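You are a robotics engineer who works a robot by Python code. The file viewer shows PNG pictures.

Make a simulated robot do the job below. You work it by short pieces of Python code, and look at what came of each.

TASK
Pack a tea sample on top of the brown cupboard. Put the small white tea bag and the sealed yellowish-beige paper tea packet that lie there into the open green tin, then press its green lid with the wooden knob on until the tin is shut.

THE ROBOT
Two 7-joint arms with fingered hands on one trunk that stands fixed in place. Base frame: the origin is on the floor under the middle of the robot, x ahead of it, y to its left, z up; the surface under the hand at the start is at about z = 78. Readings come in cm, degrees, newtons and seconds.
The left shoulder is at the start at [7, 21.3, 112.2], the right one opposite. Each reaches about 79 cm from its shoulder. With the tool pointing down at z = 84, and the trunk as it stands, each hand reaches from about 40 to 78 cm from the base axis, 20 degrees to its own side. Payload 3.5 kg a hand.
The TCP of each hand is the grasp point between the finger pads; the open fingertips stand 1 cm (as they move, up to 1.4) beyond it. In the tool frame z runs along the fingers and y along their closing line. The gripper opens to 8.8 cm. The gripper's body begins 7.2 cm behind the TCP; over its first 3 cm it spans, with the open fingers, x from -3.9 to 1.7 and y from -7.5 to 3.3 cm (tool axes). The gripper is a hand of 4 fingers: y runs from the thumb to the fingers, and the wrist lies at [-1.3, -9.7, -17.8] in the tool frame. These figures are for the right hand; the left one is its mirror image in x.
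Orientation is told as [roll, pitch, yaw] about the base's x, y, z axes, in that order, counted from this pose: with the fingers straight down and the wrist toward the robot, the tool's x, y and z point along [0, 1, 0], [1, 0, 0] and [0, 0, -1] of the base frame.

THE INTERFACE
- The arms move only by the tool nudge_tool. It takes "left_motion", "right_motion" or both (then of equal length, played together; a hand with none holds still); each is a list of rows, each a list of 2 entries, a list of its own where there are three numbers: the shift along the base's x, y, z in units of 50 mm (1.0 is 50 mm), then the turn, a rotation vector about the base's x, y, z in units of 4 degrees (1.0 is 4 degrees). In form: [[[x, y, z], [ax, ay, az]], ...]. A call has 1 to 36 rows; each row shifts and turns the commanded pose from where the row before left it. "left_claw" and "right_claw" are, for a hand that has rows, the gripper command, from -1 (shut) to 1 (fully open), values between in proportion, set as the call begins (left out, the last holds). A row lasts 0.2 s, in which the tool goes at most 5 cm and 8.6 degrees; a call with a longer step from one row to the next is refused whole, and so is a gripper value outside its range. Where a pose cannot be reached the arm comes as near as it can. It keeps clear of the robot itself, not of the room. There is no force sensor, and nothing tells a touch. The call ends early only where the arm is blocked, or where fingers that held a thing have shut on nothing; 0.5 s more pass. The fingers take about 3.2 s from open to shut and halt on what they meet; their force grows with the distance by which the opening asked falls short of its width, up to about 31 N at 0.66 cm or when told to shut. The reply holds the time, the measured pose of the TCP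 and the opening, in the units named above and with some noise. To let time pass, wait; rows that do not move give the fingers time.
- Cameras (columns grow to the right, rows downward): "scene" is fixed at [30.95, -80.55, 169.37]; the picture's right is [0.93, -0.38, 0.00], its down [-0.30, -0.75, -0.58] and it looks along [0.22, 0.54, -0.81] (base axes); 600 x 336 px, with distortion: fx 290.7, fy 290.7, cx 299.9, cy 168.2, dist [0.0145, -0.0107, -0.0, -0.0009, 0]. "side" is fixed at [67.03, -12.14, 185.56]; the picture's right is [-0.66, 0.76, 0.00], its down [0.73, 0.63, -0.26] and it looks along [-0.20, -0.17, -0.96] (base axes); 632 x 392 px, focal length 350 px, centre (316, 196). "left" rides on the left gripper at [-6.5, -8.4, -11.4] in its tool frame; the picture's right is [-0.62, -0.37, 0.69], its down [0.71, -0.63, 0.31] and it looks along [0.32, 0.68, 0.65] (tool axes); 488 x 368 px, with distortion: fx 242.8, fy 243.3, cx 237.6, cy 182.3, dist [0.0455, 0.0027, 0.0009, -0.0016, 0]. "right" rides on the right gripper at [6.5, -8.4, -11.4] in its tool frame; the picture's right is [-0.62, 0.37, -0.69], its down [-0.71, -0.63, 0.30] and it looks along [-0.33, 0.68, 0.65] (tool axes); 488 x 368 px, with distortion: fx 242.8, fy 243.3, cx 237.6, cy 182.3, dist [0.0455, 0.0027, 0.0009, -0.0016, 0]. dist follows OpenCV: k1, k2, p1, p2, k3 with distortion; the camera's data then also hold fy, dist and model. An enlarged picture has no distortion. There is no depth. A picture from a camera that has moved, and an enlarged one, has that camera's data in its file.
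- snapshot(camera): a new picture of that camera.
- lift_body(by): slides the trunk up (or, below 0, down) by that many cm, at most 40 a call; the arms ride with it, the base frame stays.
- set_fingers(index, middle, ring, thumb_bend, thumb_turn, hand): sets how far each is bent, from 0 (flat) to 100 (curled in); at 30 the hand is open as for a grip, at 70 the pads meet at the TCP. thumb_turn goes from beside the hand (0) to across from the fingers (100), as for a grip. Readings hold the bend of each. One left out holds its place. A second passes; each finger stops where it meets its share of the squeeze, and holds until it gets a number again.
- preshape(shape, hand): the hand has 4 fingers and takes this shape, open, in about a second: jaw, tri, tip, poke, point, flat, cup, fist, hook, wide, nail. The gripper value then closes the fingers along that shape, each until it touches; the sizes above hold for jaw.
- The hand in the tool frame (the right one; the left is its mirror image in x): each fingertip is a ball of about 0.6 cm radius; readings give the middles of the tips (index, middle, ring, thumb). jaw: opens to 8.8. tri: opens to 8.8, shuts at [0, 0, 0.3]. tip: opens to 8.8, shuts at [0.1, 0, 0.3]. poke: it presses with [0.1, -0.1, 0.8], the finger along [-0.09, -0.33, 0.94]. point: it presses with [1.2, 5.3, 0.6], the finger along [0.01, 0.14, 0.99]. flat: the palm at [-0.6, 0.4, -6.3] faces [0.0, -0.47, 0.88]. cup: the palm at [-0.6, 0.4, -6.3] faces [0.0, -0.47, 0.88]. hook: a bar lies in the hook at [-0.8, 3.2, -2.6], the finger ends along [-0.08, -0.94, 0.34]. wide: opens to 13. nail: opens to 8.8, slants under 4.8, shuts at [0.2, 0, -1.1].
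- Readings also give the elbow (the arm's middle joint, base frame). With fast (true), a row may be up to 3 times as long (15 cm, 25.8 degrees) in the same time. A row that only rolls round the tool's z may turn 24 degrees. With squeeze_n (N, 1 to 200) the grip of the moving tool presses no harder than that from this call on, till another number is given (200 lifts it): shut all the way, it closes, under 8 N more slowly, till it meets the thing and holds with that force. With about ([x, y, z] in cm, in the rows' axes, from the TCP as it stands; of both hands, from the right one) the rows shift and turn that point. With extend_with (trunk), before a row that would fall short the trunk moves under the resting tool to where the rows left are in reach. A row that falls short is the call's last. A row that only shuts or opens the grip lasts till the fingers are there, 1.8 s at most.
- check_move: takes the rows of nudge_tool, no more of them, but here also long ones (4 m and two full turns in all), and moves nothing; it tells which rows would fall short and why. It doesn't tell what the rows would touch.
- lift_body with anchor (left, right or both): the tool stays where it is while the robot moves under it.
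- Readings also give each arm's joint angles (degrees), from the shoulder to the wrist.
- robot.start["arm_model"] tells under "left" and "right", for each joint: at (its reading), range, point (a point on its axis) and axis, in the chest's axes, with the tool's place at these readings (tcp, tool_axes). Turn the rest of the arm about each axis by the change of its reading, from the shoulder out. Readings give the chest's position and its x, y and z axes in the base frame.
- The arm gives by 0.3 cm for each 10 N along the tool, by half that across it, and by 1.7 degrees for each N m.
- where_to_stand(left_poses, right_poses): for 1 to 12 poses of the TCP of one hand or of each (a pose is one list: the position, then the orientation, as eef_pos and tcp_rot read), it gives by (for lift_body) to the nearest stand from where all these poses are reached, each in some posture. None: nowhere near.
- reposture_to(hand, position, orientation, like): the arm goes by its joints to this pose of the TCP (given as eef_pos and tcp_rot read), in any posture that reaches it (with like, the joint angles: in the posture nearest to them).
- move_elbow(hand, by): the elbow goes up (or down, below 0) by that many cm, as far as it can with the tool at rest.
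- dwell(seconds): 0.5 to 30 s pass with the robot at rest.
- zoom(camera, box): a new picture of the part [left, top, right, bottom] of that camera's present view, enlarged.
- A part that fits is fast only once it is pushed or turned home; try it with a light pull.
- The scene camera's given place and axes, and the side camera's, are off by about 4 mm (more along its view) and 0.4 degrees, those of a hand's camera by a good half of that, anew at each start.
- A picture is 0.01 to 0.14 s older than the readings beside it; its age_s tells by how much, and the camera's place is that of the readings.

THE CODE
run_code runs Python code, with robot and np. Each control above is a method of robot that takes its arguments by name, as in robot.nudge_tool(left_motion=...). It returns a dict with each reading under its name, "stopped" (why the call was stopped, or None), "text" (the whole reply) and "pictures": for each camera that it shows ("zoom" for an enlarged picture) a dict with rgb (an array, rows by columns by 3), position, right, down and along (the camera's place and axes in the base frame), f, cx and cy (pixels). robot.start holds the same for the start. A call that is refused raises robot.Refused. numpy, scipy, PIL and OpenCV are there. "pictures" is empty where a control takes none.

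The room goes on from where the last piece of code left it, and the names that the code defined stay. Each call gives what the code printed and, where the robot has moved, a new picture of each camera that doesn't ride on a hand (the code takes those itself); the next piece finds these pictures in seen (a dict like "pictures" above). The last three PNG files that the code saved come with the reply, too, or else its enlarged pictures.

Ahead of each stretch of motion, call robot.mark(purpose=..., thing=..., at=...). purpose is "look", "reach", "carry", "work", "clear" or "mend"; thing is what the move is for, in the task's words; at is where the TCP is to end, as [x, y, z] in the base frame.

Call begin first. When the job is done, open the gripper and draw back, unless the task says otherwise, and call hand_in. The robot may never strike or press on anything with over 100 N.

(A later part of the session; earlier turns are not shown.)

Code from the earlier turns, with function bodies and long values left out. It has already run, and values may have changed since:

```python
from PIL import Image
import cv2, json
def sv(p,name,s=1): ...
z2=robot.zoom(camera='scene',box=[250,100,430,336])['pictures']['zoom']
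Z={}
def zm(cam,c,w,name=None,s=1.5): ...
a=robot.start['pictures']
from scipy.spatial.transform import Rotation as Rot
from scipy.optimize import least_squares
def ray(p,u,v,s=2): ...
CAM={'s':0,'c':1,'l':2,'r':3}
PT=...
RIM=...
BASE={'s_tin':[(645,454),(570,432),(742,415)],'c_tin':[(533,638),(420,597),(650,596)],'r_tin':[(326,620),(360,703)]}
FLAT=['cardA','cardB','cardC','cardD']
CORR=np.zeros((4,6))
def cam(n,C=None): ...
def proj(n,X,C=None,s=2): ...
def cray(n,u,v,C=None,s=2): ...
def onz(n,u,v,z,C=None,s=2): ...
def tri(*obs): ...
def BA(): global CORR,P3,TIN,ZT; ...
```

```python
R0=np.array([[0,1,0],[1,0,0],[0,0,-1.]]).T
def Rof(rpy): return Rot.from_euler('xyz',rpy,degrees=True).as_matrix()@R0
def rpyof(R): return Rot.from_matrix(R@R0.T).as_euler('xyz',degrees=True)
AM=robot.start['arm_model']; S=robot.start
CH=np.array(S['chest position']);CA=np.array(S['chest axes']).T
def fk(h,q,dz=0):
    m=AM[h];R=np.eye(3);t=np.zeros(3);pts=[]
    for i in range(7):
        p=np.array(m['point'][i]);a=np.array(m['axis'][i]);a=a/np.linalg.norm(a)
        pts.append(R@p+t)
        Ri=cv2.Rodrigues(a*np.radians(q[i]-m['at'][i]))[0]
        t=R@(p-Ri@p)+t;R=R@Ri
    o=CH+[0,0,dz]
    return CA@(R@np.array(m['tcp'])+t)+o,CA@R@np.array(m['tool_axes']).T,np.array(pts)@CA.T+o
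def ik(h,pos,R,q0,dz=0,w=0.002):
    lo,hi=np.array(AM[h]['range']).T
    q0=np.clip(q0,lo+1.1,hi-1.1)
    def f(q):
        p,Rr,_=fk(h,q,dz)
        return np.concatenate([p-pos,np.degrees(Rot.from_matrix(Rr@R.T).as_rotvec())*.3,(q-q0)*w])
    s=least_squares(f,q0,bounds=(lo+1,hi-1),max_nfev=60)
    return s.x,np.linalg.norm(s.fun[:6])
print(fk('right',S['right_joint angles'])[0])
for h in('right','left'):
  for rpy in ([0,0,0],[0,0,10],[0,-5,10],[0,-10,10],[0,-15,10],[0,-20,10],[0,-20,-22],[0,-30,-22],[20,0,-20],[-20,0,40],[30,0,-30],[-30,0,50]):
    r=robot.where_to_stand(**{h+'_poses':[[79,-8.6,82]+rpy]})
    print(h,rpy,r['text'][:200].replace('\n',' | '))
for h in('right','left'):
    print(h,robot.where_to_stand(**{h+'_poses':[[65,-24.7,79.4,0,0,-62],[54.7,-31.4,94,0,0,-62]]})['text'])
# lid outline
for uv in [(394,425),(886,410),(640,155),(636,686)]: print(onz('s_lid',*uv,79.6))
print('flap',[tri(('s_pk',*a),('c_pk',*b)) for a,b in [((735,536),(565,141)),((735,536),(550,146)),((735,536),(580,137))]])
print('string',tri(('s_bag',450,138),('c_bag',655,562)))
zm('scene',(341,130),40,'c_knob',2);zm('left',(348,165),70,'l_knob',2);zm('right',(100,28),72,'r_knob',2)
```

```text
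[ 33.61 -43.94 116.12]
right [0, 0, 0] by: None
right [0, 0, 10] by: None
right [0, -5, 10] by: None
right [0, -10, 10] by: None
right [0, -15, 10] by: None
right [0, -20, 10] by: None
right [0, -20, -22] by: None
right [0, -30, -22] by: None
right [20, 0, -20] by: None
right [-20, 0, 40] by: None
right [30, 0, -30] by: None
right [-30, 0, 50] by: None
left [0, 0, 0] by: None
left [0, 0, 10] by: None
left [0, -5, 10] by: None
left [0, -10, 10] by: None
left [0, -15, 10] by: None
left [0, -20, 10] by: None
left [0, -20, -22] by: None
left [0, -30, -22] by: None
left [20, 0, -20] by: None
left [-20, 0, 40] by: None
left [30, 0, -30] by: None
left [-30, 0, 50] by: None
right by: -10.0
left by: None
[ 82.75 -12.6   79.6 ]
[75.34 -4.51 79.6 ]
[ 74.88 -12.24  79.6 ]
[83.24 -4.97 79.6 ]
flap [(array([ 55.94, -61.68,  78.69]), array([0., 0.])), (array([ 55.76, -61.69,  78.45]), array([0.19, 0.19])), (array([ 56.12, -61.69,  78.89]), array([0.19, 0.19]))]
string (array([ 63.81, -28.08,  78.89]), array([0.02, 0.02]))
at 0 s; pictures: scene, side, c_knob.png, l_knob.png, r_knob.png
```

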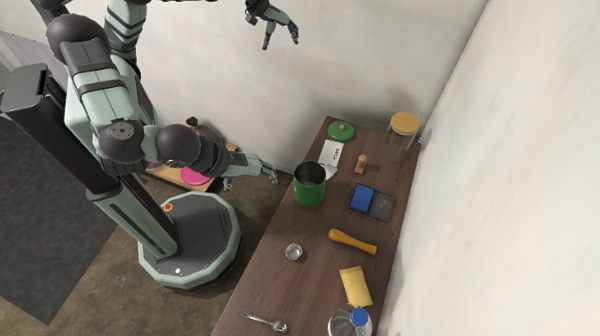

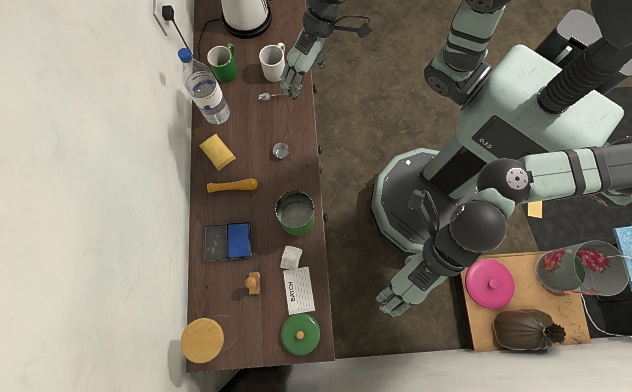

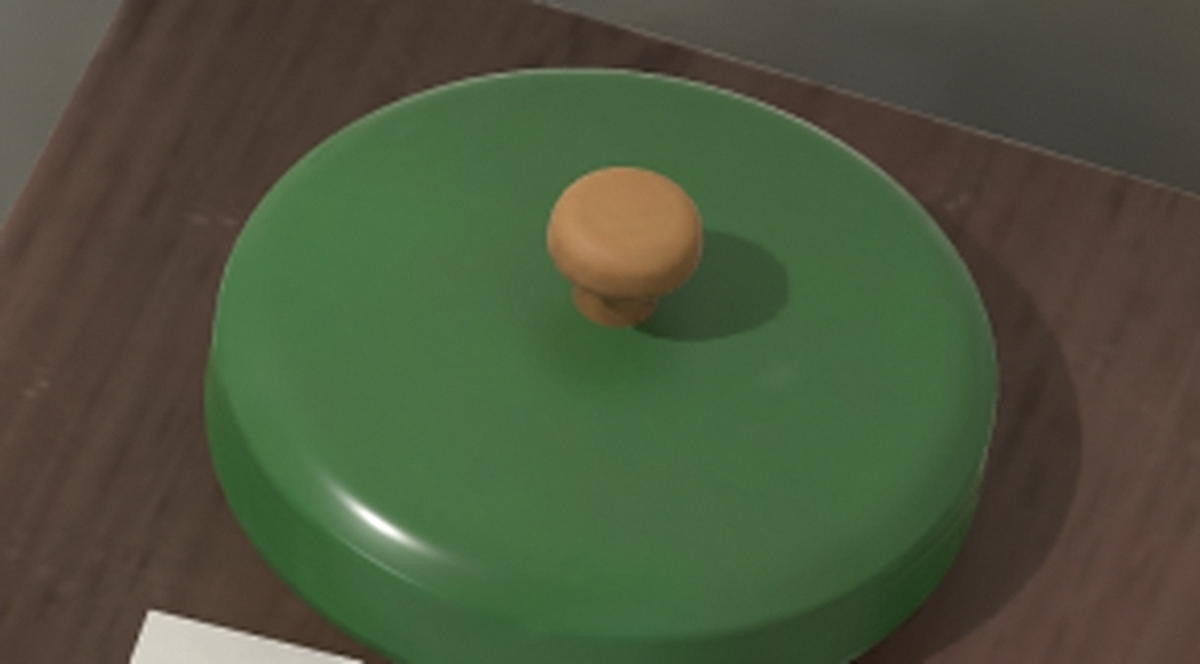

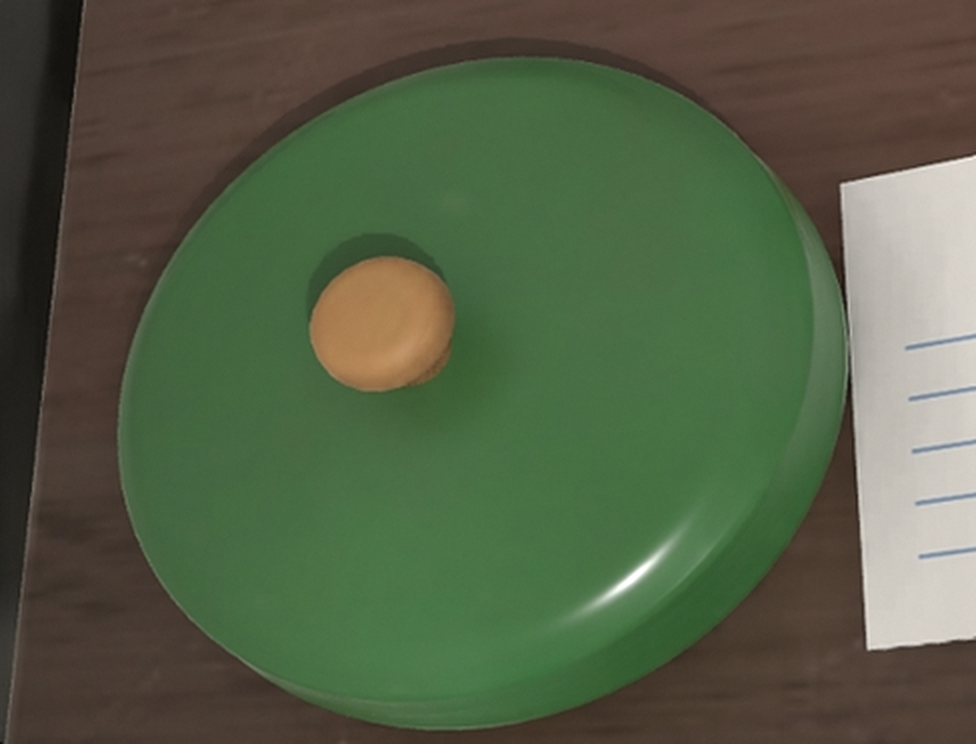

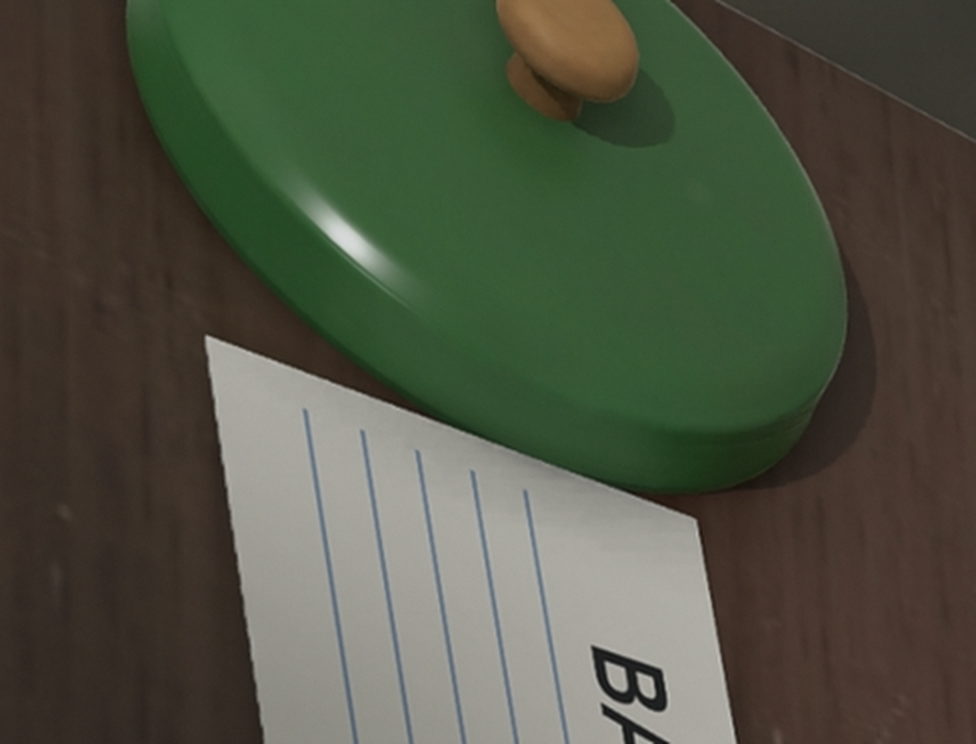

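```python
import time
rng=np.random.default_rng(0)
def best(h,pos,rpy,dz,n=4):
    lo,hi=np.array(AM[h]['range']).T
    out=[]
    seeds=[np.array(S[h+'_joint angles'])]+[np.array([90,0,a,20,-a*.7,0,0.]) for a in(-60,0,60)][:n]
    for q0 in seeds: out.append(ik(h,np.array(pos,float),Rof(rpy),q0,dz,w=0.0005))
    return min(out,key=lambda a:a[1])
t=time.time()
for dz in(-10,-16):
  for rpy in ([0,0,10],[0,-10,10],[0,-20,10],[0,-30,10],[0,-40,10],[0,-50,10]):
    q,e=best('right',[79,-8.6,82],rpy,dz);print(dz,rpy,q,round(e,2))
print(time.time()-t)
for rpy in ([0,-25,10],[0,-30,10],[0,-40,10],[0,-50,10]):
    print(rpy,robot.where_to_stand(right_poses=[[79,-8.6,82]+rpy])['text'])
for x in (70,72,74,76,78):
    print(x,[robot.where_to_stand(right_poses=[[x,-8.6,82,0,p,10]])['text'] for p in(0,-10,-20)])
```

```text
-10 [0, 0, 10] [ 92.33  -8.96   0.71  11.21   0.05 -37.27  -0.67] 3.03
-10 [0, -10, 10] [ 91.1   -8.78   1.27  11.21   0.04 -30.65  -1.52] 1.05
-10 [0, -20, 10] [ 99.34  -8.5    1.53  31.63  -1.08 -10.61  -0.65] 0.0
-10 [0, -30, 10] [103.13  -8.16   2.44  45.37  -1.18   9.37  -1.26] 0.0
-10 [0, -40, 10] [102.41  -7.92   2.6   50.96  -1.62  25.63  -1.91] 0.0
-10 [0, -50, 10] [ 94.31   5.5   29.22  50.76 -12.18  36.05 -37.92] 0.0
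-16 [0, 0, 10] [ 97.96  -8.86   1.64  11.21   0.04 -42.68  -0.67] 2.99
-16 [0, -10, 10] [ 96.94  -8.72   2.11  11.21   0.04 -36.58  -1.42] 0.93
-16 [0, -20, 10] [107.21  -8.32   2.29  35.39  -1.33 -14.62  -0.19] 0.0
-16 [0, -30, 10] [111.42  -7.91   3.31  49.67  -1.23   5.46  -0.86] 0.0
-16 [0, -40, 10] [108.17   4.12  27.5   56.55   2.09  22.42 -26.79] 0.0
-16 [0, -50, 10] [104.2    6.78  29.19  58.64  -7.35  35.16 -34.72] 0.0
1.9625470638275146
[0, -25, 10] by: None
[0, -30, 10] by: -20.0
[0, -40, 10] by: -20.0
[0, -50, 10] by: -20.0
70 ['by: -10.0', 'by: -10.0', 'by: -10.0']
72 ['by: None', 'by: -10.0', 'by: -10.0']
74 ['by: None', 'by: -10.0', 'by: -10.0']
76 ['by: None', 'by: None', 'by: -10.0']
78 ['by: None', 'by: None', 'by: None']
at 0 s; pictures: scene, side
```

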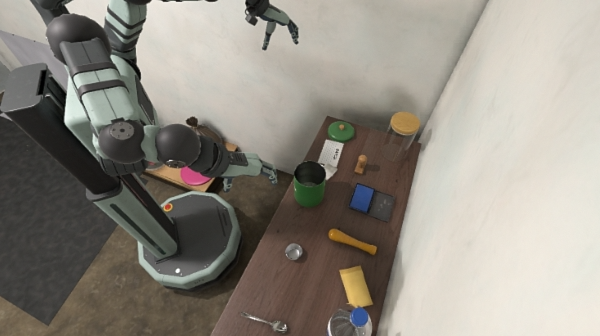

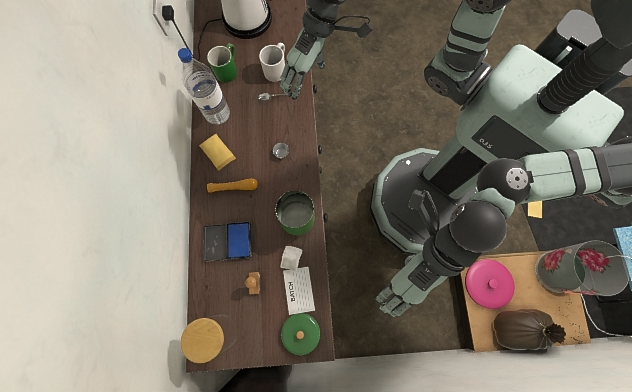

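```python
def row(p0,R0_,p1,R1):
    return [list((np.array(p1)-p0)/5),list(np.degrees(Rot.from_matrix(R1@R0_.T).as_rotvec())/4)]
def chk(h,wps,st=None):
    st=st or S
    p=np.array(st[h+'_eef_pos']);R=Rof(st[h+'_tcp_rot']);rows=[]
    for w in wps:
        rows.append(row(p,R,w[:3],Rof(w[3:])));p=np.array(w[:3],float);R=Rof(w[3:])
    return robot.check_move(**{h+'_motion':rows})['text']
for pit in(-10,-15,-20,-25):
    print(pit,chk('right',[[60,-40,100,0,pit,-10],[79,-34,96,0,pit,-10]]))
print(chk('right',[[60,-30,100,0,-20,10],[79,-8.6,96,0,-20,10]]))
print(chk('right',[[55,-62,100,0,0,-10],[55.7,-63,92,0,0,-10]]))
print(chk('right',[[55,-62,100,-20,0,-10],[55.7,-63,92,-20,0,-10]]))
```

```text
-10 right hand would fall short: row 2 (row 2: the arm is stretched; short by 1.2 cm and 0.0 degrees; no clear posture reaches the last pose from here; it does with the tool turned by [-5.0, -30.0, 0.0] degrees about the base axes; with extend_with the robot looks for a place from which the rows are in reach)
right fingertips at the last pose, as now bent (base frame): [[83.7, -34.2, 96.7], [83.6, -35.6, 96.6], [83.3, -36.9, 96.9], [74.0, -33.0, 95.1]]
-15 every row is in reach
right fingertips at the last pose, as now bent (base frame): [[83.6, -34.2, 97.1], [83.5, -35.6, 97.1], [83.2, -36.9, 97.4], [74.1, -33.0, 94.7]]
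-20 every row is in reach
right fingertips at the last pose, as now bent (base frame): [[83.5, -34.1, 97.6], [83.4, -35.5, 97.5], [83.0, -36.9, 97.8], [74.2, -33.0, 94.2]]
-25 every row is in reach
right fingertips at the last pose, as now bent (base frame): [[83.4, -34.1, 98.0], [83.3, -35.5, 97.9], [82.9, -36.9, 98.2], [74.4, -33.0, 93.8]]
every row is in reach
right fingertips at the last pose, as now bent (base frame): [[83.3, -7.1, 97.6], [83.7, -8.5, 97.5], [83.8, -9.9, 97.8], [74.2, -9.2, 94.2]]
every row is in reach
right fingertips at the last pose, as now bent (base frame): [[60.4, -63.2, 91.9], [60.3, -64.6, 91.8], [60.0, -66.0, 92.1], [50.6, -61.9, 92.0]]
every row is in reach
right fingertips at the last pose, as now bent (base frame): [[60.4, -63.3, 91.7], [60.3, -64.6, 92.1], [60.1, -65.8, 92.9], [50.6, -62.0, 92.0]]
at 0 s; pictures: scene, side
```

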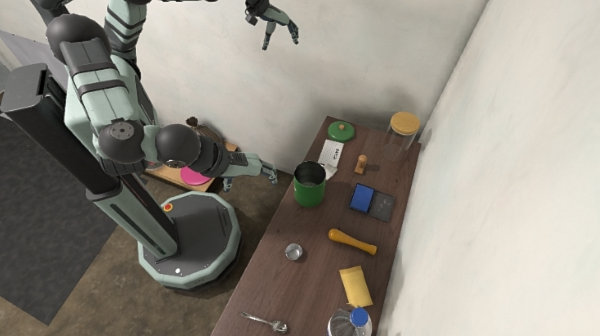

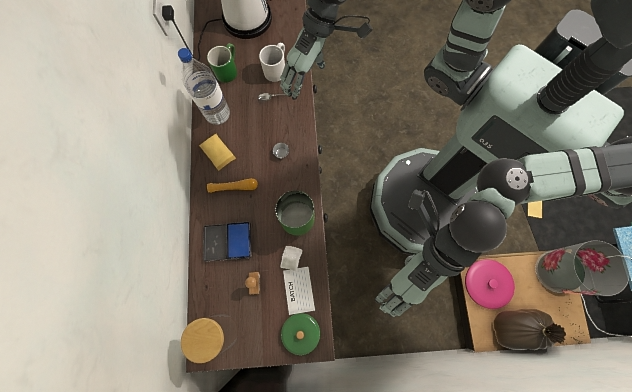

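```python
from scipy.interpolate import PchipInterpolator
ST=S
def upd(r):
    global ST
    ST=r
    print('t',r['time'],'stopped',r['stopped'],'pos',r['right_eef_pos'],'rot',r['right_tcp_rot'],'gap',r['right_finger_gap'],'\n bend',r['right_bend'],'tips',r['right_fingertips'],'\n q',r['right_joint angles'],'elbow',r['right_elbow'],'chest',r['chest position'])
    return r
def plan(wps,step=3.5,ang=7.5,start=None,ease=True):
    W=np.array([list(start if start is not None else CMD)]+[list(w) for w in wps],float)
    def cost(a,b): return max(np.linalg.norm(a[:3]-b[:3])/step,np.degrees(Rot.from_matrix(Rof(b[3:])@Rof(a[3:]).T).magnitude())/ang,1e-6)
    t=np.concatenate([[0],np.cumsum([cost(a,b) for a,b in zip(W,W[1:])])])
    sp=PchipInterpolator(t,W);tt=np.linspace(0,t[-1],200);D=sp(tt)
    L=np.concatenate([[0],np.cumsum([cost(a,b) for a,b in zip(D,D[1:])])])
    n=max(1,int(np.ceil(L[-1]-1e-3)));w=np.ones(n)
    if ease and n>2: w=np.concatenate([[.5],np.ones(n-1),[.5]])
    Q=sp(np.interp(np.concatenate([[0],np.cumsum(w)])/w.sum()*L[-1],L,tt))
    return [row(a[:3],Rof(a[3:]),b[:3],Rof(b[3:])) for a,b in zip(Q,Q[1:])],Q
def go(wps,step=3.5,ang=7.5,hold=0,**kw):
    global CMD
    rows,Q=plan(wps,step,ang)
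    rows+= [[[0,0,0],[0,0,0]]]*hold
    r=upd(robot.nudge_tool(right_motion=rows,**kw))
    CMD=Q[-1].copy() if not r['stopped'] else np.array(list(r['right_eef_pos'])+list(r['right_tcp_rot']))
    return r
robot.mark(purpose='reach',thing='small white tea bag',at=[65.5,-24.5,79.9])
r=upd(robot.lift_body(by=-10))
CMD=np.array(list(r['right_eef_pos'])+list(r['right_tcp_rot']))
WP=[[57,-29.5,100,0,0,-45],[65,-24.8,93,0,0,-60],[65.5,-24.5,85,0,0,-62]]
rows,Q=plan(WP+[[65.5,-24.5,79.8,0,0,-62]]);print(Q)
print(robot.check_move(right_motion=rows)['text'])
q=np.array(r['right_joint angles'])
for w in Q:
    q,e=ik('right',w[:3],Rof(w[3:]),q,-10);print(q,round(e,2),fk('right',q,-10)[2][3:6].ravel())
```

```text
t 1.8 stopped None pos [33.62, -44.07, 106.07] rot [0.1, 0.1, 0.1] gap 8.77 
 bend [30.0, 30.0, 30.0, 30.0, 97.0] tips [[0.46, 4.9, 0.2], [-0.9, 4.93, 0.27], [-2.27, 5.03, -0.02], [0.01, -4.89, 0.08]] 
 q [169.9, -3.6, -76.6, 111.4, -63.2, -35.8, -21.3] elbow [12.77, -22.26, 131.51] chest [0.12, -0.13, 102.19]
[[ 33.62 -44.07 106.07   0.1    0.1    0.1 ]
 [ 35.03 -43.17 106.05   0.09   0.09  -2.66]
 [ 37.85 -41.37 105.85   0.07   0.07  -8.16]
 [ 40.66 -39.59 105.46   0.06   0.06 -13.63]
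 [ 43.45 -37.83 104.89   0.04   0.04 -19.04]
 [ 46.23 -36.09 104.16   0.03   0.03 -24.4 ]
 [ 48.97 -34.39 103.28   0.02   0.02 -29.68]
 [ 51.7  -32.72 102.27   0.01   0.01 -34.9 ]
 [ 54.39 -31.07 101.16   0.     0.   -40.05]
 [ 57.07 -29.46  99.97   0.     0.   -45.14]
 [ 59.7  -27.9   98.59   0.     0.   -49.97]
 [ 62.2  -26.44  96.9    0.     0.   -54.46]
 [ 64.33 -25.19  94.66   0.     0.   -58.47]
 [ 65.18 -24.69  91.51   0.     0.   -60.67]
 [ 65.42 -24.55  88.17   0.     0.   -61.65]
 [ 65.5  -24.5   84.83   0.     0.   -62.  ]
 [ 65.5  -24.5   81.48   0.     0.   -62.  ]
 [ 65.5  -24.5   79.8    0.     0.   -62.  ]]
right hand would fall short: row 5 (row 5: the arm would meet the robot's body; short by 3.3 cm and 5.0 degrees; another posture of the arm reaches the last pose; with extend_with the robot looks for a place from which the rows are in reach)
right fingertips at the last pose, as now bent (base frame): [[68.3, -28.5, 79.7], [67.1, -29.2, 79.6], [65.8, -29.9, 79.9], [63.2, -20.0, 79.8]]
[169.    -3.38 -77.32 110.91 -64.3  -35.55 -20.98] 0.0 [ 13.35 -22.42 131.01  17.29 -43.9  126.21  23.96 -45.39 123.87]
[167.6   -5.86 -75.53 111.76 -62.85 -33.3  -17.16] 0.0 [ 14.15 -21.11 130.84  18.72 -42.54 126.39  25.32 -44.01 123.84]
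[164.81 -10.65 -71.8  112.73 -59.82 -29.28  -8.85] 0.0 [ 15.68 -18.58 130.29  21.66 -39.81 126.58  28.1  -41.27 123.64]
[161.94 -15.14 -68.02 112.66 -56.65 -26.04   0.28] 0.0 [ 17.15 -16.22 129.46  24.69 -37.06 126.53  30.96 -38.56 123.25]
[158.99 -19.23 -64.29 111.54 -53.3  -23.81  10.02] 0.0 [ 18.54 -14.08 128.41  27.79 -34.32 126.23  33.89 -35.88 122.68]
[157.5  -22.   -58.38 109.59 -47.3  -23.4   19.28] 0.0 [ 19.3  -12.57 127.6   30.89 -31.58 125.61  36.89 -33.26 121.94]
[158.47 -22.   -48.01 107.03 -36.1  -25.31  26.44] 0.0 [ 19.21 -12.27 127.54  33.91 -28.86 124.62  39.93 -30.7  121.06]
[156.9  -22.   -40.61 103.08 -27.67 -27.72  33.85] 0.0 [ 20.1  -12.03 127.    36.97 -26.27 123.48  43.03 -28.21 120.05]
[153.74 -22.   -35.21  97.87 -20.87 -31.02  41.04] 0.0 [ 21.57 -11.83 126.1   40.02 -23.84 122.2   46.17 -25.81 118.94]
[149.36 -22.   -31.49  91.38 -15.37 -35.28  47.84] 0.0 [ 23.42 -11.68 124.82  43.07 -21.56 120.78  49.35 -23.48 117.75]
[143.9  -22.   -29.44  83.75 -11.24 -40.16  54.16] 0.0 [ 25.54 -11.6  123.1   46.07 -19.51 119.15  52.51 -21.29 116.38]
[137.72 -21.69 -28.22  75.32  -7.45 -45.34  59.54] 0.0 [ 27.74 -11.7  120.99  48.94 -17.68 117.17  55.54 -19.29 114.68]
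[131.08 -21.2  -27.65  67.01  -3.89 -49.93  63.89] 0.0 [ 29.86 -11.91 118.51  51.48 -16.15 114.69  58.19 -17.59 112.44]
[126.28 -21.33 -27.32  64.3   -1.53 -49.89  66.66] 0.0 [ 31.14 -11.83 116.52  52.68 -15.39 111.7   59.33 -16.87 109.3 ]
[122.54 -21.63 -27.01  64.12   0.11 -47.63  68.55] 0.0 [ 31.99 -11.68 114.89  53.2  -15.03 108.67  59.71 -16.62 105.96]
[118.88 -21.8  -26.78  64.13   1.47 -44.87  70.01] 0.0 [ 32.73 -11.58 113.25  53.51 -14.84 105.65  59.84 -16.54 102.61]
[115.04 -21.8  -26.68  63.81   2.71 -42.04  71.22] 0.0 [ 33.43 -11.58 111.5   53.69 -14.74 102.61  59.84 -16.54  99.26]
[112.96 -21.71 -26.69  63.29   3.36 -40.81  71.8 ] 0.0 [ 33.77 -11.62 110.55  53.78 -14.7  101.07  59.84 -16.54  97.58]
at 2 s; pictures: scene, side
```

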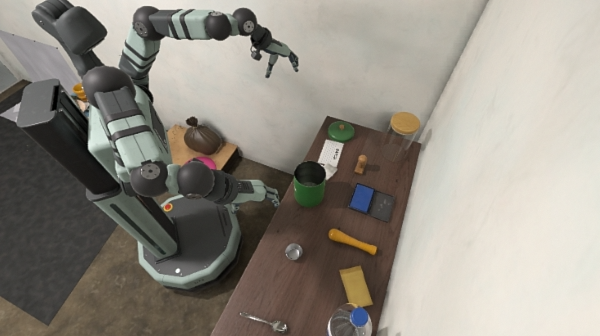

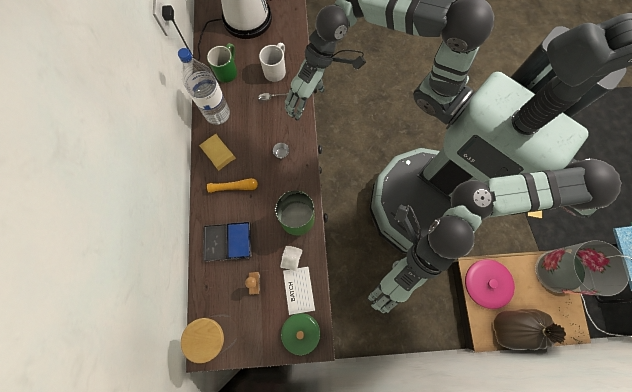

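```python
C1=[[50,-39,100,0,0,-8],[61,-29,97,0,0,-35],[65,-24.8,92,0,0,-57],[65.5,-24.5,85,0,0,-62]]
C2=[[48,-43,99,0,0,-3],[61,-30,96,0,0,-32],[65,-24.8,92,0,0,-57],[65.5,-24.5,85,0,0,-62]]
C3=[[50,-35,100,0,0,-5],[61,-27.5,97,0,0,-32],[65,-24.8,92,0,0,-57],[65.5,-24.5,85,0,0,-62]]
for C in(C1,C2,C3):
    rows,Q=plan(C+[[65.5,-24.5,79.8,0,0,-62]]);t=robot.check_move(right_motion=rows)['text'];print(len(rows),t)
    import re
    m=re.search(r'row (\d+)',t)
    if m: print(Q[int(m.group(1))])
```

```text
18 right hand would fall short: row 9 (row 9: the arm would meet the robot's body; short by 1.0 cm and 2.0 degrees; another posture of the arm reaches the last pose; with extend_with the robot looks for a place from which the rows are in reach)
right fingertips at the last pose, as now bent (base frame): [[68.3, -28.5, 79.7], [67.1, -29.2, 79.6], [65.8, -29.9, 79.9], [63.2, -20.0, 79.8]]
[ 57.47 -32.76  98.27   0.     0.   -23.03]
18 right hand would fall short: row 11 (row 11: the arm would meet the robot's body; short by 1.0 cm and 2.0 degrees; another posture of the arm reaches the last pose; with extend_with the robot looks for a place from which the rows are in reach)
right fingertips at the last pose, as now bent (base frame): [[68.3, -28.5, 79.7], [67.1, -29.2, 79.6], [65.8, -29.9, 79.9], [63.2, -20.0, 79.8]]
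[ 61.62 -29.23  95.68   0.     0.   -34.79]
18 right hand would fall short: row 9 (row 9: the arm would meet the robot's body; short by 3.2 cm and 7.0 degrees; another posture of the arm reaches the last pose; with extend_with the robot looks for a place from which the rows are in reach)
right fingertips at the last pose, as now bent (base frame): [[68.3, -28.5, 79.7], [67.1, -29.2, 79.6], [65.8, -29.9, 79.9], [63.2, -20.0, 79.8]]
[ 57.74 -29.78  98.18   0.     0.   -20.48]
at 2 s; pictures: scene, side
```

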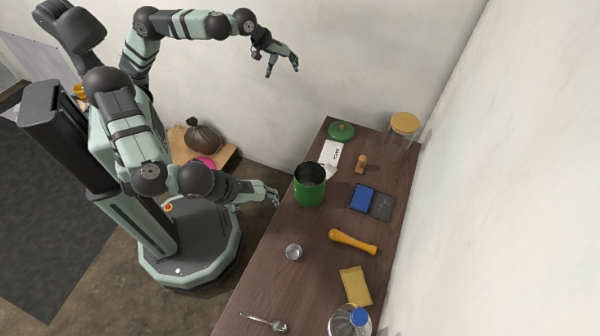

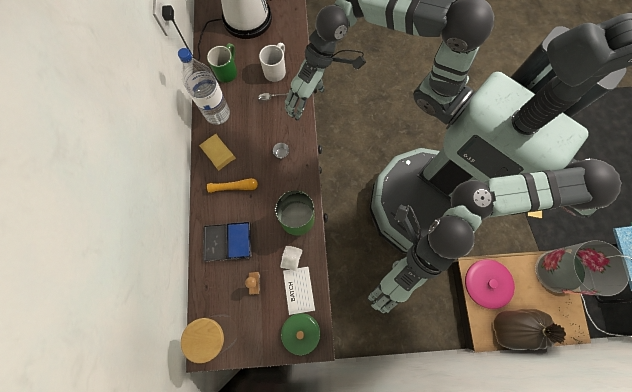

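```python
def fam(w,dz=-10,q2s=(-15,-10,-5,0,10,20,30,45),seeds=None):
    lo,hi=np.array(AM['right']['range']).T;R=Rof(w[3:]);out=[]
    for q3 in range(-120,100,20):
        b=None
        for s in ([120,0,q3,70,0,-30,0],[100,20,q3,70,40,-50,60],[100,20,q3,70,-40,0,-60]):
            def f(q):
                p,Rr,_=fk('right',q,dz)
                return np.concatenate([p-w[:3],np.degrees(Rot.from_matrix(Rr@R.T).as_rotvec())*.3,[(q[2]-q3)*.3]])
            r=least_squares(f,np.array(s,float),bounds=(lo,hi),max_nfev=50)
            if r.cost<1e-3: b=r.x;break
        if b is not None: print('  ',b.round(0),'elbow',fk('right',b,dz)[2][3].round(0));out.append(b)
    return out
for w in ([65.5,-24.5,79.8,0,0,-62],[64,-25.5,97,0,0,-55],[54.7,-31.4,93,0,0,-30]):
    print(w);fam(np.array(w,float))
```

```text
[65.5, -24.5, 79.8, 0, 0, -62]
   [  85.  -21. -120.   32.  -79.   -3.  145.] elbow [ 36. -13. 101.]
   [114. -19. -20.  63.  12. -40.  65.] elbow [ 34. -12. 111.]
   [113. -11.  -0.  58.  39. -36.  44.] elbow [ 35. -16. 111.]
   [109.  -5.  20.  48.  61. -26.  25.] elbow [ 36. -18. 109.]
   [103.  -1.  40.  37.  75. -11.   9.] elbow [ 36. -19. 106.]
   [98.  1. 60. 26. 82.  7. -3.] elbow [ 37. -19. 105.]
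   [ 94.   2.  80.  20.  84.  26. -11.] elbow [ 37. -20. 104.]
[64, -25.5, 97, 0, 0, -55]
   [ 109.  -21. -100.   39.  -83.  -19.  121.] elbow [ 34. -13. 112.]
   [136. -18. -20.  68.   6. -49.  52.] elbow [ 29. -13. 120.]
   [135. -10.  -0.  63.  38. -46.  29.] elbow [ 30. -16. 121.]
   [129.  -2.  20.  53.  66. -36.   8.] elbow [ 32. -19. 119.]
   [123.   1.  40.  39.  83. -20.  -8.] elbow [ 33. -20. 116.]
[54.7, -31.4, 93, 0, 0, -30]
   [144. -23. -40. 105. -28. -12.  35.] elbow [ 25. -12. 123.]
   [152.  -9. -20. 106.  -5. -15.  24.] elbow [ 23. -18. 127.]
   [155.   8.  -0. 105.  22. -13.  12.] elbow [ 22. -26. 127.]
   [152.  25.  20. 103.  47.  -8.   1.] elbow [ 22. -33. 125.]
   [143.  37.  40. 100.  66.  -0.  -7.] elbow [ 24. -38. 121.]
   [132.  44.  60.  98.  80.   7. -12.] elbow [ 25. -40. 116.]
at 2 s; pictures: none, as the robot has not moved
```

```python
rows,Q=plan(C1+[[65.5,-24.5,79.8,0,0,-62]])
L=[[[-.1,.7,0],[0,0,0]]]*6+[[[0,0,0],[0,0,0]]]*(len(rows)-6)
print(robot.check_move(right_motion=rows,left_motion=L)['text'])
q0=np.array(ST['right_joint angles']);q1,e=ik('right',np.array([63.5,-25.7,98.5]),Rof([0,0,-55]),np.array([135,-10,0,63,38,-46,29.]),-10)
print(q1,e)
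for a in np.linspace(0,1,9):
    p,R,pts=fk('right',q0+(q1-q0)*a,-10);print(p,rpyof(R),pts[3])
```

```text
right hand would fall short: row 9 (row 9: the arm would meet the robot's body; short by 1.0 cm and 2.0 degrees; another posture of the arm reaches the last pose; with extend_with the robot looks for a place from which the rows are in reach)
left fingertips at the last pose, as now bent (base frame): [[57.9, 18.0, 110.4], [58.0, 19.4, 110.3], [58.0, 20.8, 110.6], [48.0, 18.5, 110.5]]
right fingertips at the last pose, as now bent (base frame): [[68.3, -28.5, 79.7], [67.1, -29.2, 79.6], [65.8, -29.9, 79.9], [63.2, -20.0, 79.8]]
[136.83  -9.67  -0.42  63.97  38.34 -47.12  28.28] 2.667848807895028e-05
[ 33.57 -43.92 106.15] [ 0.08 -0.09  0.05] [ 12.93 -22.3  131.1 ]
[ 37.35 -45.24 105.29] [-4.43  6.58 -6.18] [ 15.45 -21.75 130.49]
[ 41.76 -45.56 104.76] [ -9.51   9.61 -13.02] [ 17.88 -21.14 129.66]
[ 46.56 -44.68 104.27] [-13.67   9.43 -19.8 ] [ 20.18 -20.45 128.63]
[ 51.37 -42.55 103.63] [-15.73   7.01 -26.16] [ 22.33 -19.71 127.42]
[ 55.78 -39.29 102.72] [-15.13   3.6  -32.32] [ 24.31 -18.93 126.05]
[ 59.42 -35.16 101.54] [-11.87   0.53 -38.86] [ 26.1  -18.1  124.56]
[ 62.04 -30.51 100.12] [ -6.48  -0.99 -46.34] [ 27.69 -17.26 122.96]
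[ 63.5 -25.7  98.5] [ -0.  -0. -55.] [ 29.09 -16.4  121.29]
at 2 s; pictures: scene, side
```

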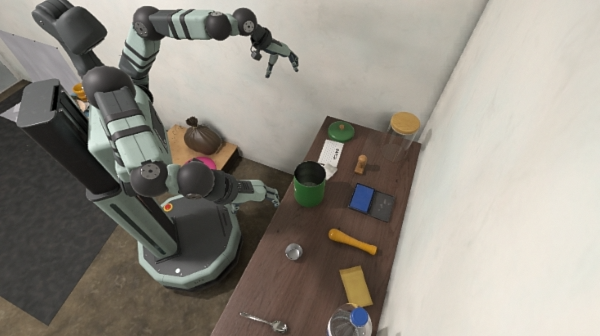

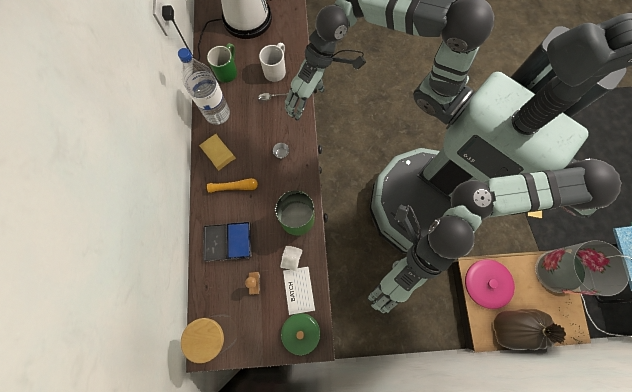

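```python
# a picture from the present rest pose, for the camera fit
Z['r_p1']=robot.zoom(camera='right',box=[0,0,488,368])['pictures']['zoom'];sv(Z['r_p1'],'r_p1.png',2)
tgt=[64.6,-25.0,97,0,0,-58]
q1,e=ik('right',np.array(tgt[:3]),Rof(tgt[3:]),np.array([132,-7,8,58,48,-44,24.]),-10);print(q1)
robot.mark(purpose='reach',thing='small white tea bag',at=[65.5,-24.5,79.9])
r=upd(robot.reposture_to(hand='right',position=tgt[:3],orientation=tgt[3:],like=[float(a) for a in q1]))
CMD=np.array(tgt,float)
Z['r_p2']=robot.zoom(camera='right',box=[0,0,488,368])['pictures']['zoom'];sv(Z['r_p2'],'r_p2.png',2)
rows,Q=plan([[65.5,-24.5,85,0,0,-62],[65.5,-24.5,79.8,0,0,-62]]);print(robot.check_move(right_motion=rows)['text'])
```

```text
[130.28  -9.47   3.73  54.74  49.52 -47.81  22.85]
t 5.3 stopped None pos [64.66, -24.92, 97.14] rot [0.3, 0.0, -57.8] gap 8.77 
 bend [30.0, 30.0, 30.0, 30.0, 97.0] tips [[0.46, 4.9, 0.2], [-0.9, 4.93, 0.27], [-2.27, 5.03, -0.02], [0.01, -4.89, 0.08]] 
 q [131.4, -9.1, 4.5, 56.5, 49.3, -46.7, 23.4] elbow [30.6, -16.41, 119.26] chest [0.43, -0.12, 102.25]
every row is in reach
right fingertips at the last pose, as now bent (base frame): [[68.2, -28.6, 79.6], [67.1, -29.3, 79.5], [65.8, -30.0, 79.8], [63.2, -20.1, 79.7]]
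at 5 s; pictures: scene, side, r_p1.png, r_p2.png
```

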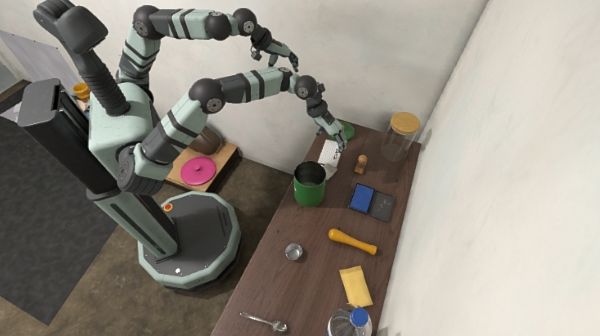

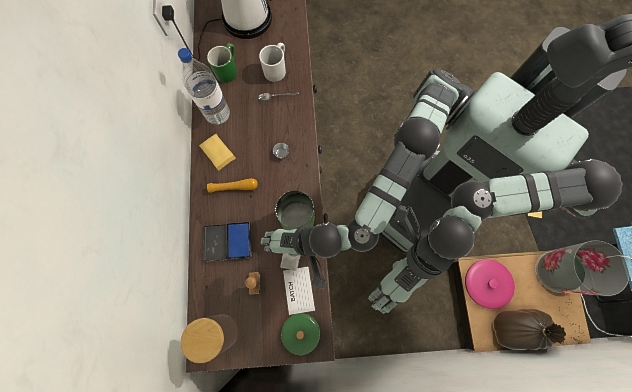

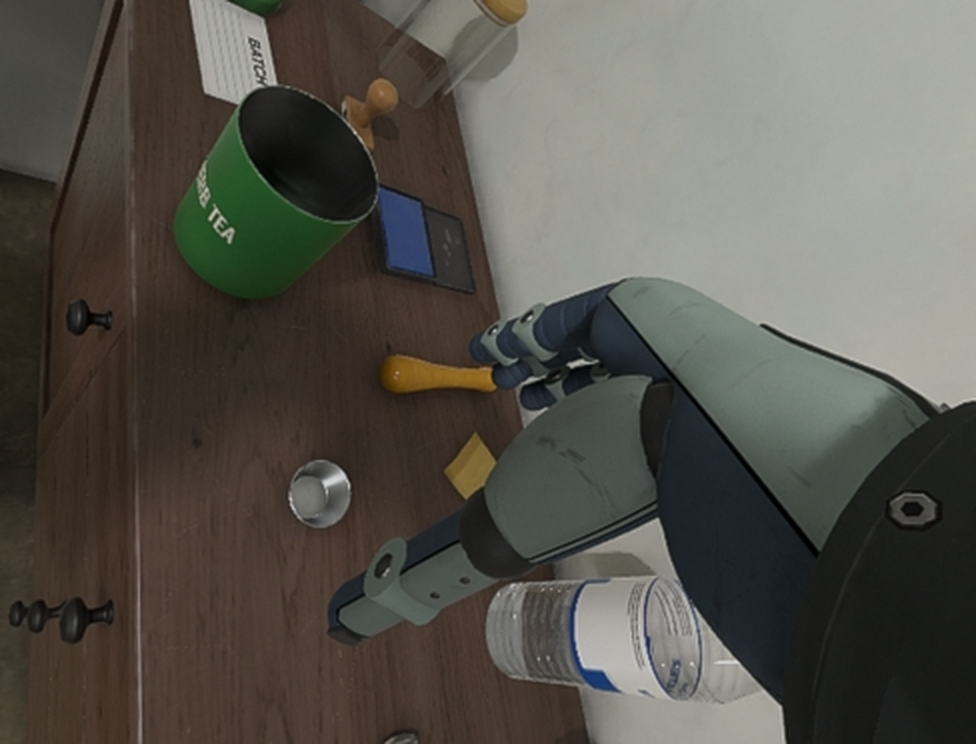

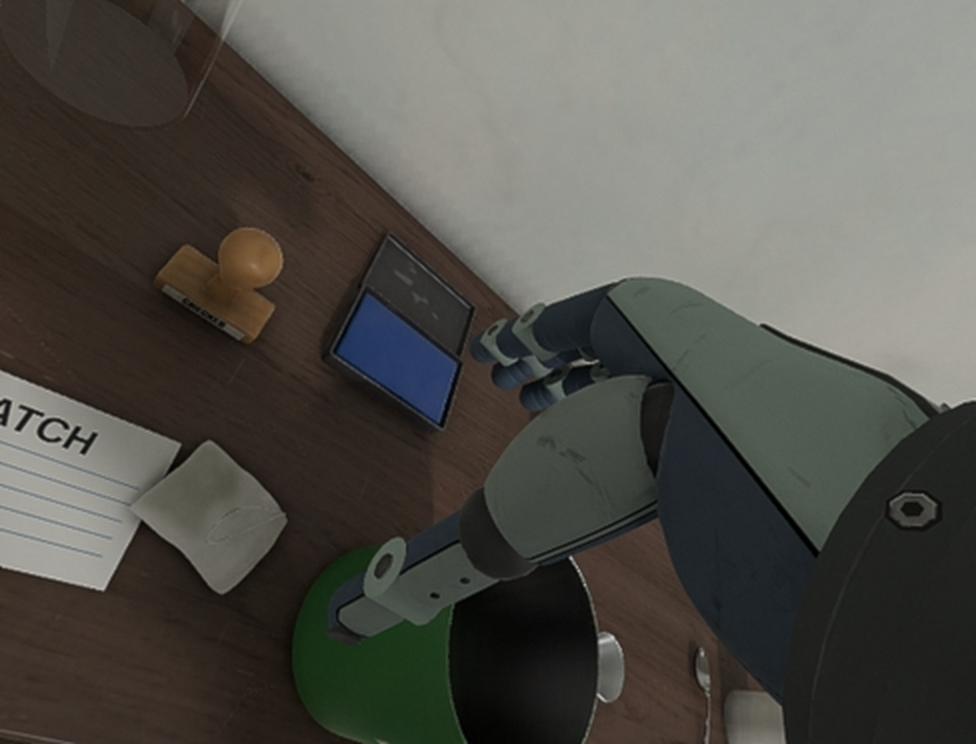

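```python
zm('right',(90,250),170,'r_b2',2)
robot.mark(purpose='reach',thing='small white tea bag',at=[65.5,-24.5,79.9])
r=go([[65.5,-24.5,83.5,0,0,-62]],step=3,right_claw=0.55)
zm('right',(170,225),250,'r_b3',2);zm('scene',(330,165),60,'c_b3',2)
print([ (k,proj('r_b2',P3[k])[0],proj('r_b3',P3[k])[0]) for k in('cardC','cardD','bag1','bag2','bag3')])
```

```text
t 7.1 stopped None pos [65.57, -24.46, 83.42] rot [0.1, 0.1, -61.9] gap 6.8 
 bend [39.0, 39.0, 39.0, 40.0, 99.0] tips [[0.59, 3.93, 0.48], [-0.88, 4.04, 0.31], [-2.27, 4.04, 0.0], [-0.02, -4.03, 0.3]] 
 q [116.8, -8.6, 7.9, 56.7, 49.1, -34.8, 34.8] elbow [34.35, -16.68, 112.74] chest [0.44, -0.12, 102.25]
[('cardC', array([498.22, 193.94]), array([435.79, 248.18])), ('cardD', array([273.54, 617.3 ]), array([298.18, 687.16])), ('bag1', array([575.67, 183.6 ]), array([501.84, 237.48])), ('bag2', array([799.1 , 413.55]), array([701.41, 450.71])), ('bag3', array([349.23, 377.7 ]), array([336.95, 432.86]))]
at 7 s; pictures: scene, side, r_b2.png, r_b3.png, c_b3.png
```

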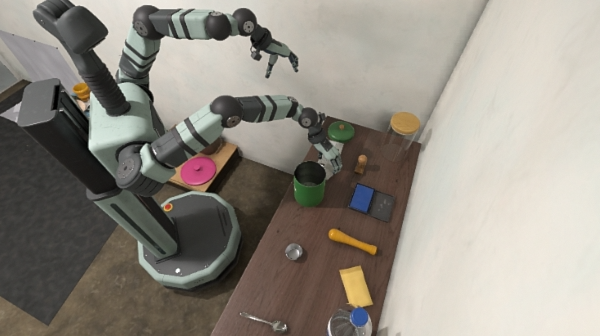

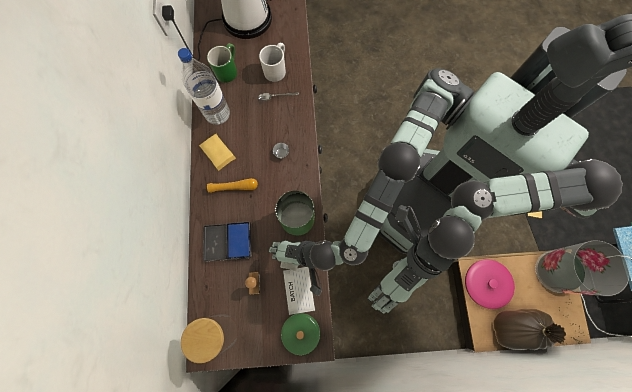

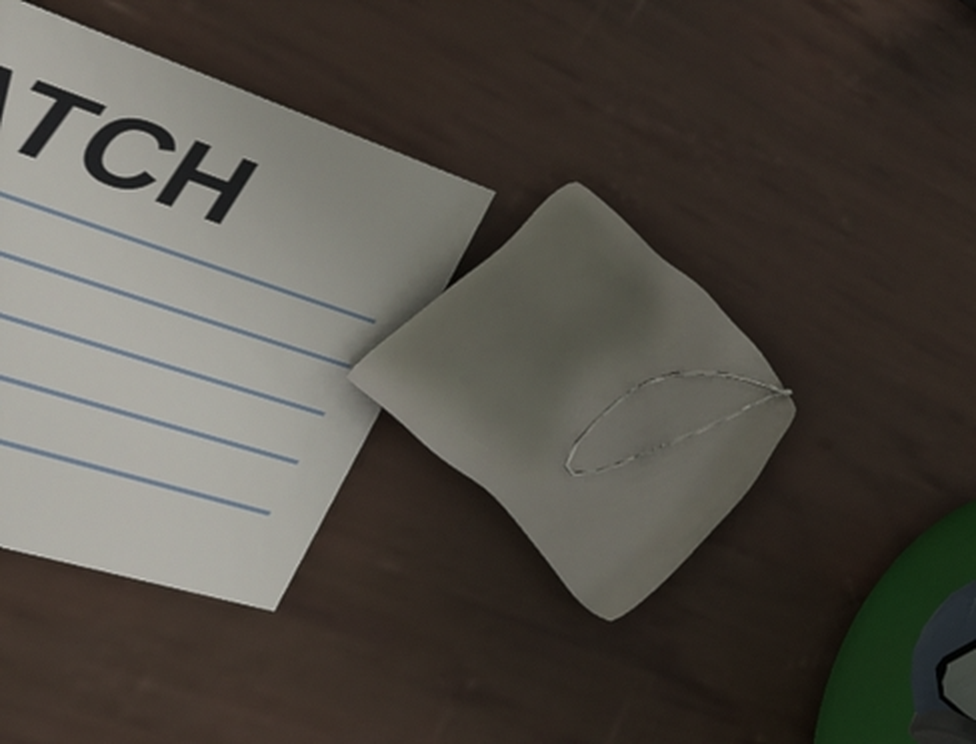

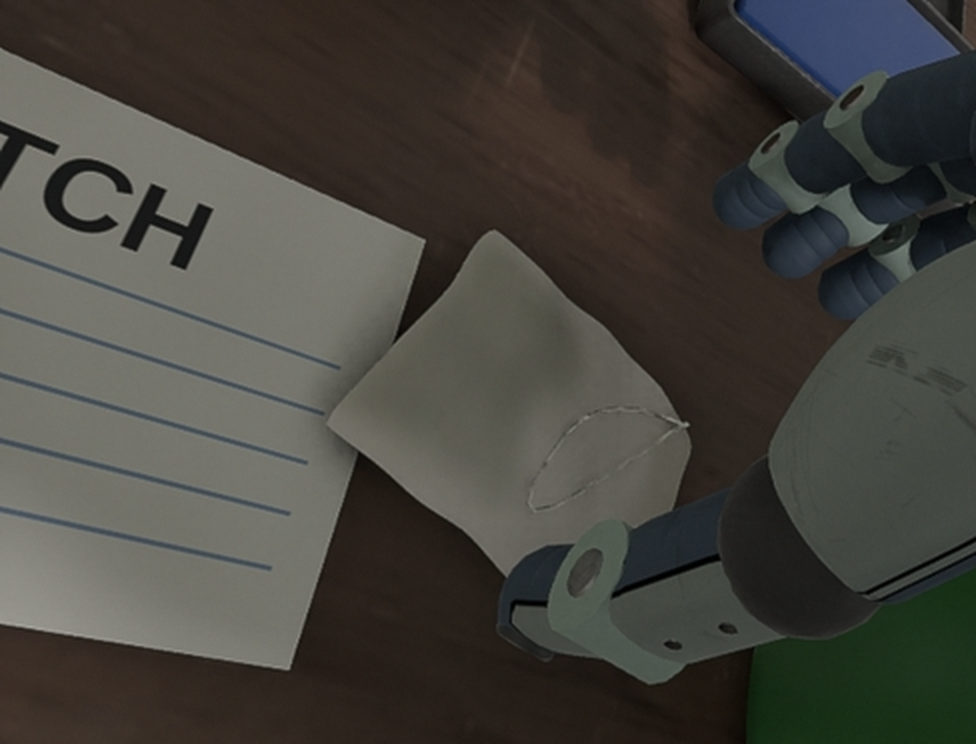

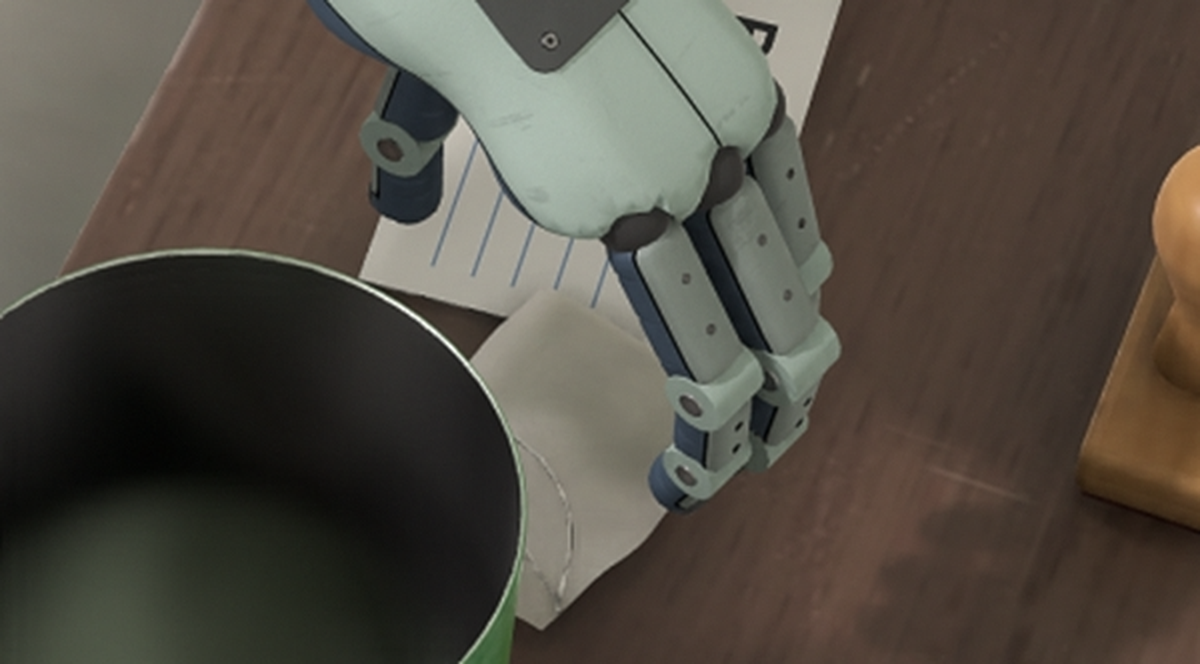

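```python
PT['cardC']+=[('r_b2',495,191),('r_b3',425,240),('r_p2',181,443)]
PT['cardD']+=[('r_b2',275,611),('r_b3',290,670),('r_p2',104,591),('r_p1',204,93)]
PT['bag1']+=[('r_b2',574,182),('r_b3',493,230)]
PT['bag2']+=[('r_b2',795,411),('r_b3',691,446)]
PT['bag3']+=[('r_b2',347,375),('r_b3',327,423)]
PT['bag4']=[('r_b2',609,620),('s_bag',740,178)]
PT['str1']=[('r_b2',571,472),('r_b3',532,510),('s_bag',630,310)]
PT['str2']=[('r_b2',790,392),('r_b3',689,425),('s_bag',444,130),('c_bag',656,572)]
RIM['r_p2']=[(449,650),(460,730),(597,650),(573,562),(583,735)]
RIM['r_p1']=[(278,85),(237,118),(378,185),(340,221),(272,185),(345,120)]
BASE['r_p2']=[(293,660),(311,590),(320,722)]
BASE['r_p1']=[(174,228),(252,298),(198,275)]
BA()
```

```text
cost 57.07310064127815 189 
 [[-0.13  0.17  0.17  0.08 -0.28  0.19]
 [-0.    0.06 -0.28  0.2   0.13 -0.34]
 [-0.07  0.25  0.19 -0.27 -0.12  0.08]
 [ 0.04  0.14 -0.37 -0.27  0.05  0.1 ]] 
tin [ 54.7  -31.38  91.3    5.23] zt 77.93223725808161 [0.07 0.07 0.15 0.02 0.17]
cardA [ 77.65 -14.27  77.97] [0.01 0.05 0.02 0.05]
cardB [71.81 -9.37 77.97] [0.01 0.03 0.01 0.02]
cardC [ 69.48 -24.04  77.96] [0.02 0.01 0.04 0.06 0.12 0.02]
cardD [ 63.62 -19.15  77.95] [0.02 0.07 0.02 0.12 0.07 0.09 0.05 0.18]
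knob [79.23 -8.33 81.67] [0.01 0.02 0.01]
bag1 [ 69.25 -25.32  78.33] [0.   0.03 0.02 0.08 0.11]
bag2 [ 63.41 -28.3   78.11] [0.01 0.04 0.07 0.03]
bag3 [ 66.95 -20.92  78.29] [0.03 0.04 0.03 0.05 0.08 0.08]
pk1 [ 57.6  -72.38  78.09] [0.01 0.01]
pk2 [ 59.63 -61.26  78.14] [0.02 0.01 0.02]
pk3 [ 52.84 -60.04  78.13] [0.   0.03 0.03]
bag4 [ 61.08 -23.86  77.9 ] [0.02 0.02]
str1 [ 64.   -23.74  78.53] [0.09 0.07 0.03]
str2 [ 63.82 -28.21  78.35] [0.08 0.1  0.02 0.01]
at 7 s; pictures: none, as the robot has not moved
```

```python
robot.mark(purpose='reach',thing='small white tea bag',at=[65.55,-24.45,79.15])
r=go([[65.55,-24.45,79.2,0,0,-62]],step=1.5)
zm('right',(210,225),250,'r_b4',2);zm('scene',(330,165),60,'c_b4',2)
```

```text
t 8.3 stopped None pos [65.52, -24.43, 79.15] rot [0.1, 0.1, -61.9] gap 6.8 
 bend [39.0, 39.0, 39.0, 40.0, 99.0] tips [[0.59, 3.93, 0.48], [-0.88, 4.04, 0.31], [-2.27, 4.04, 0.0], [-0.02, -4.03, 0.3]] 
 q [111.9, -8.2, 8.2, 56.0, 48.0, -31.0, 37.4] elbow [35.26, -16.68, 110.54] chest [0.45, -0.12, 102.25]
at 8 s; pictures: scene, side, r_b4.png, c_b4.png
```

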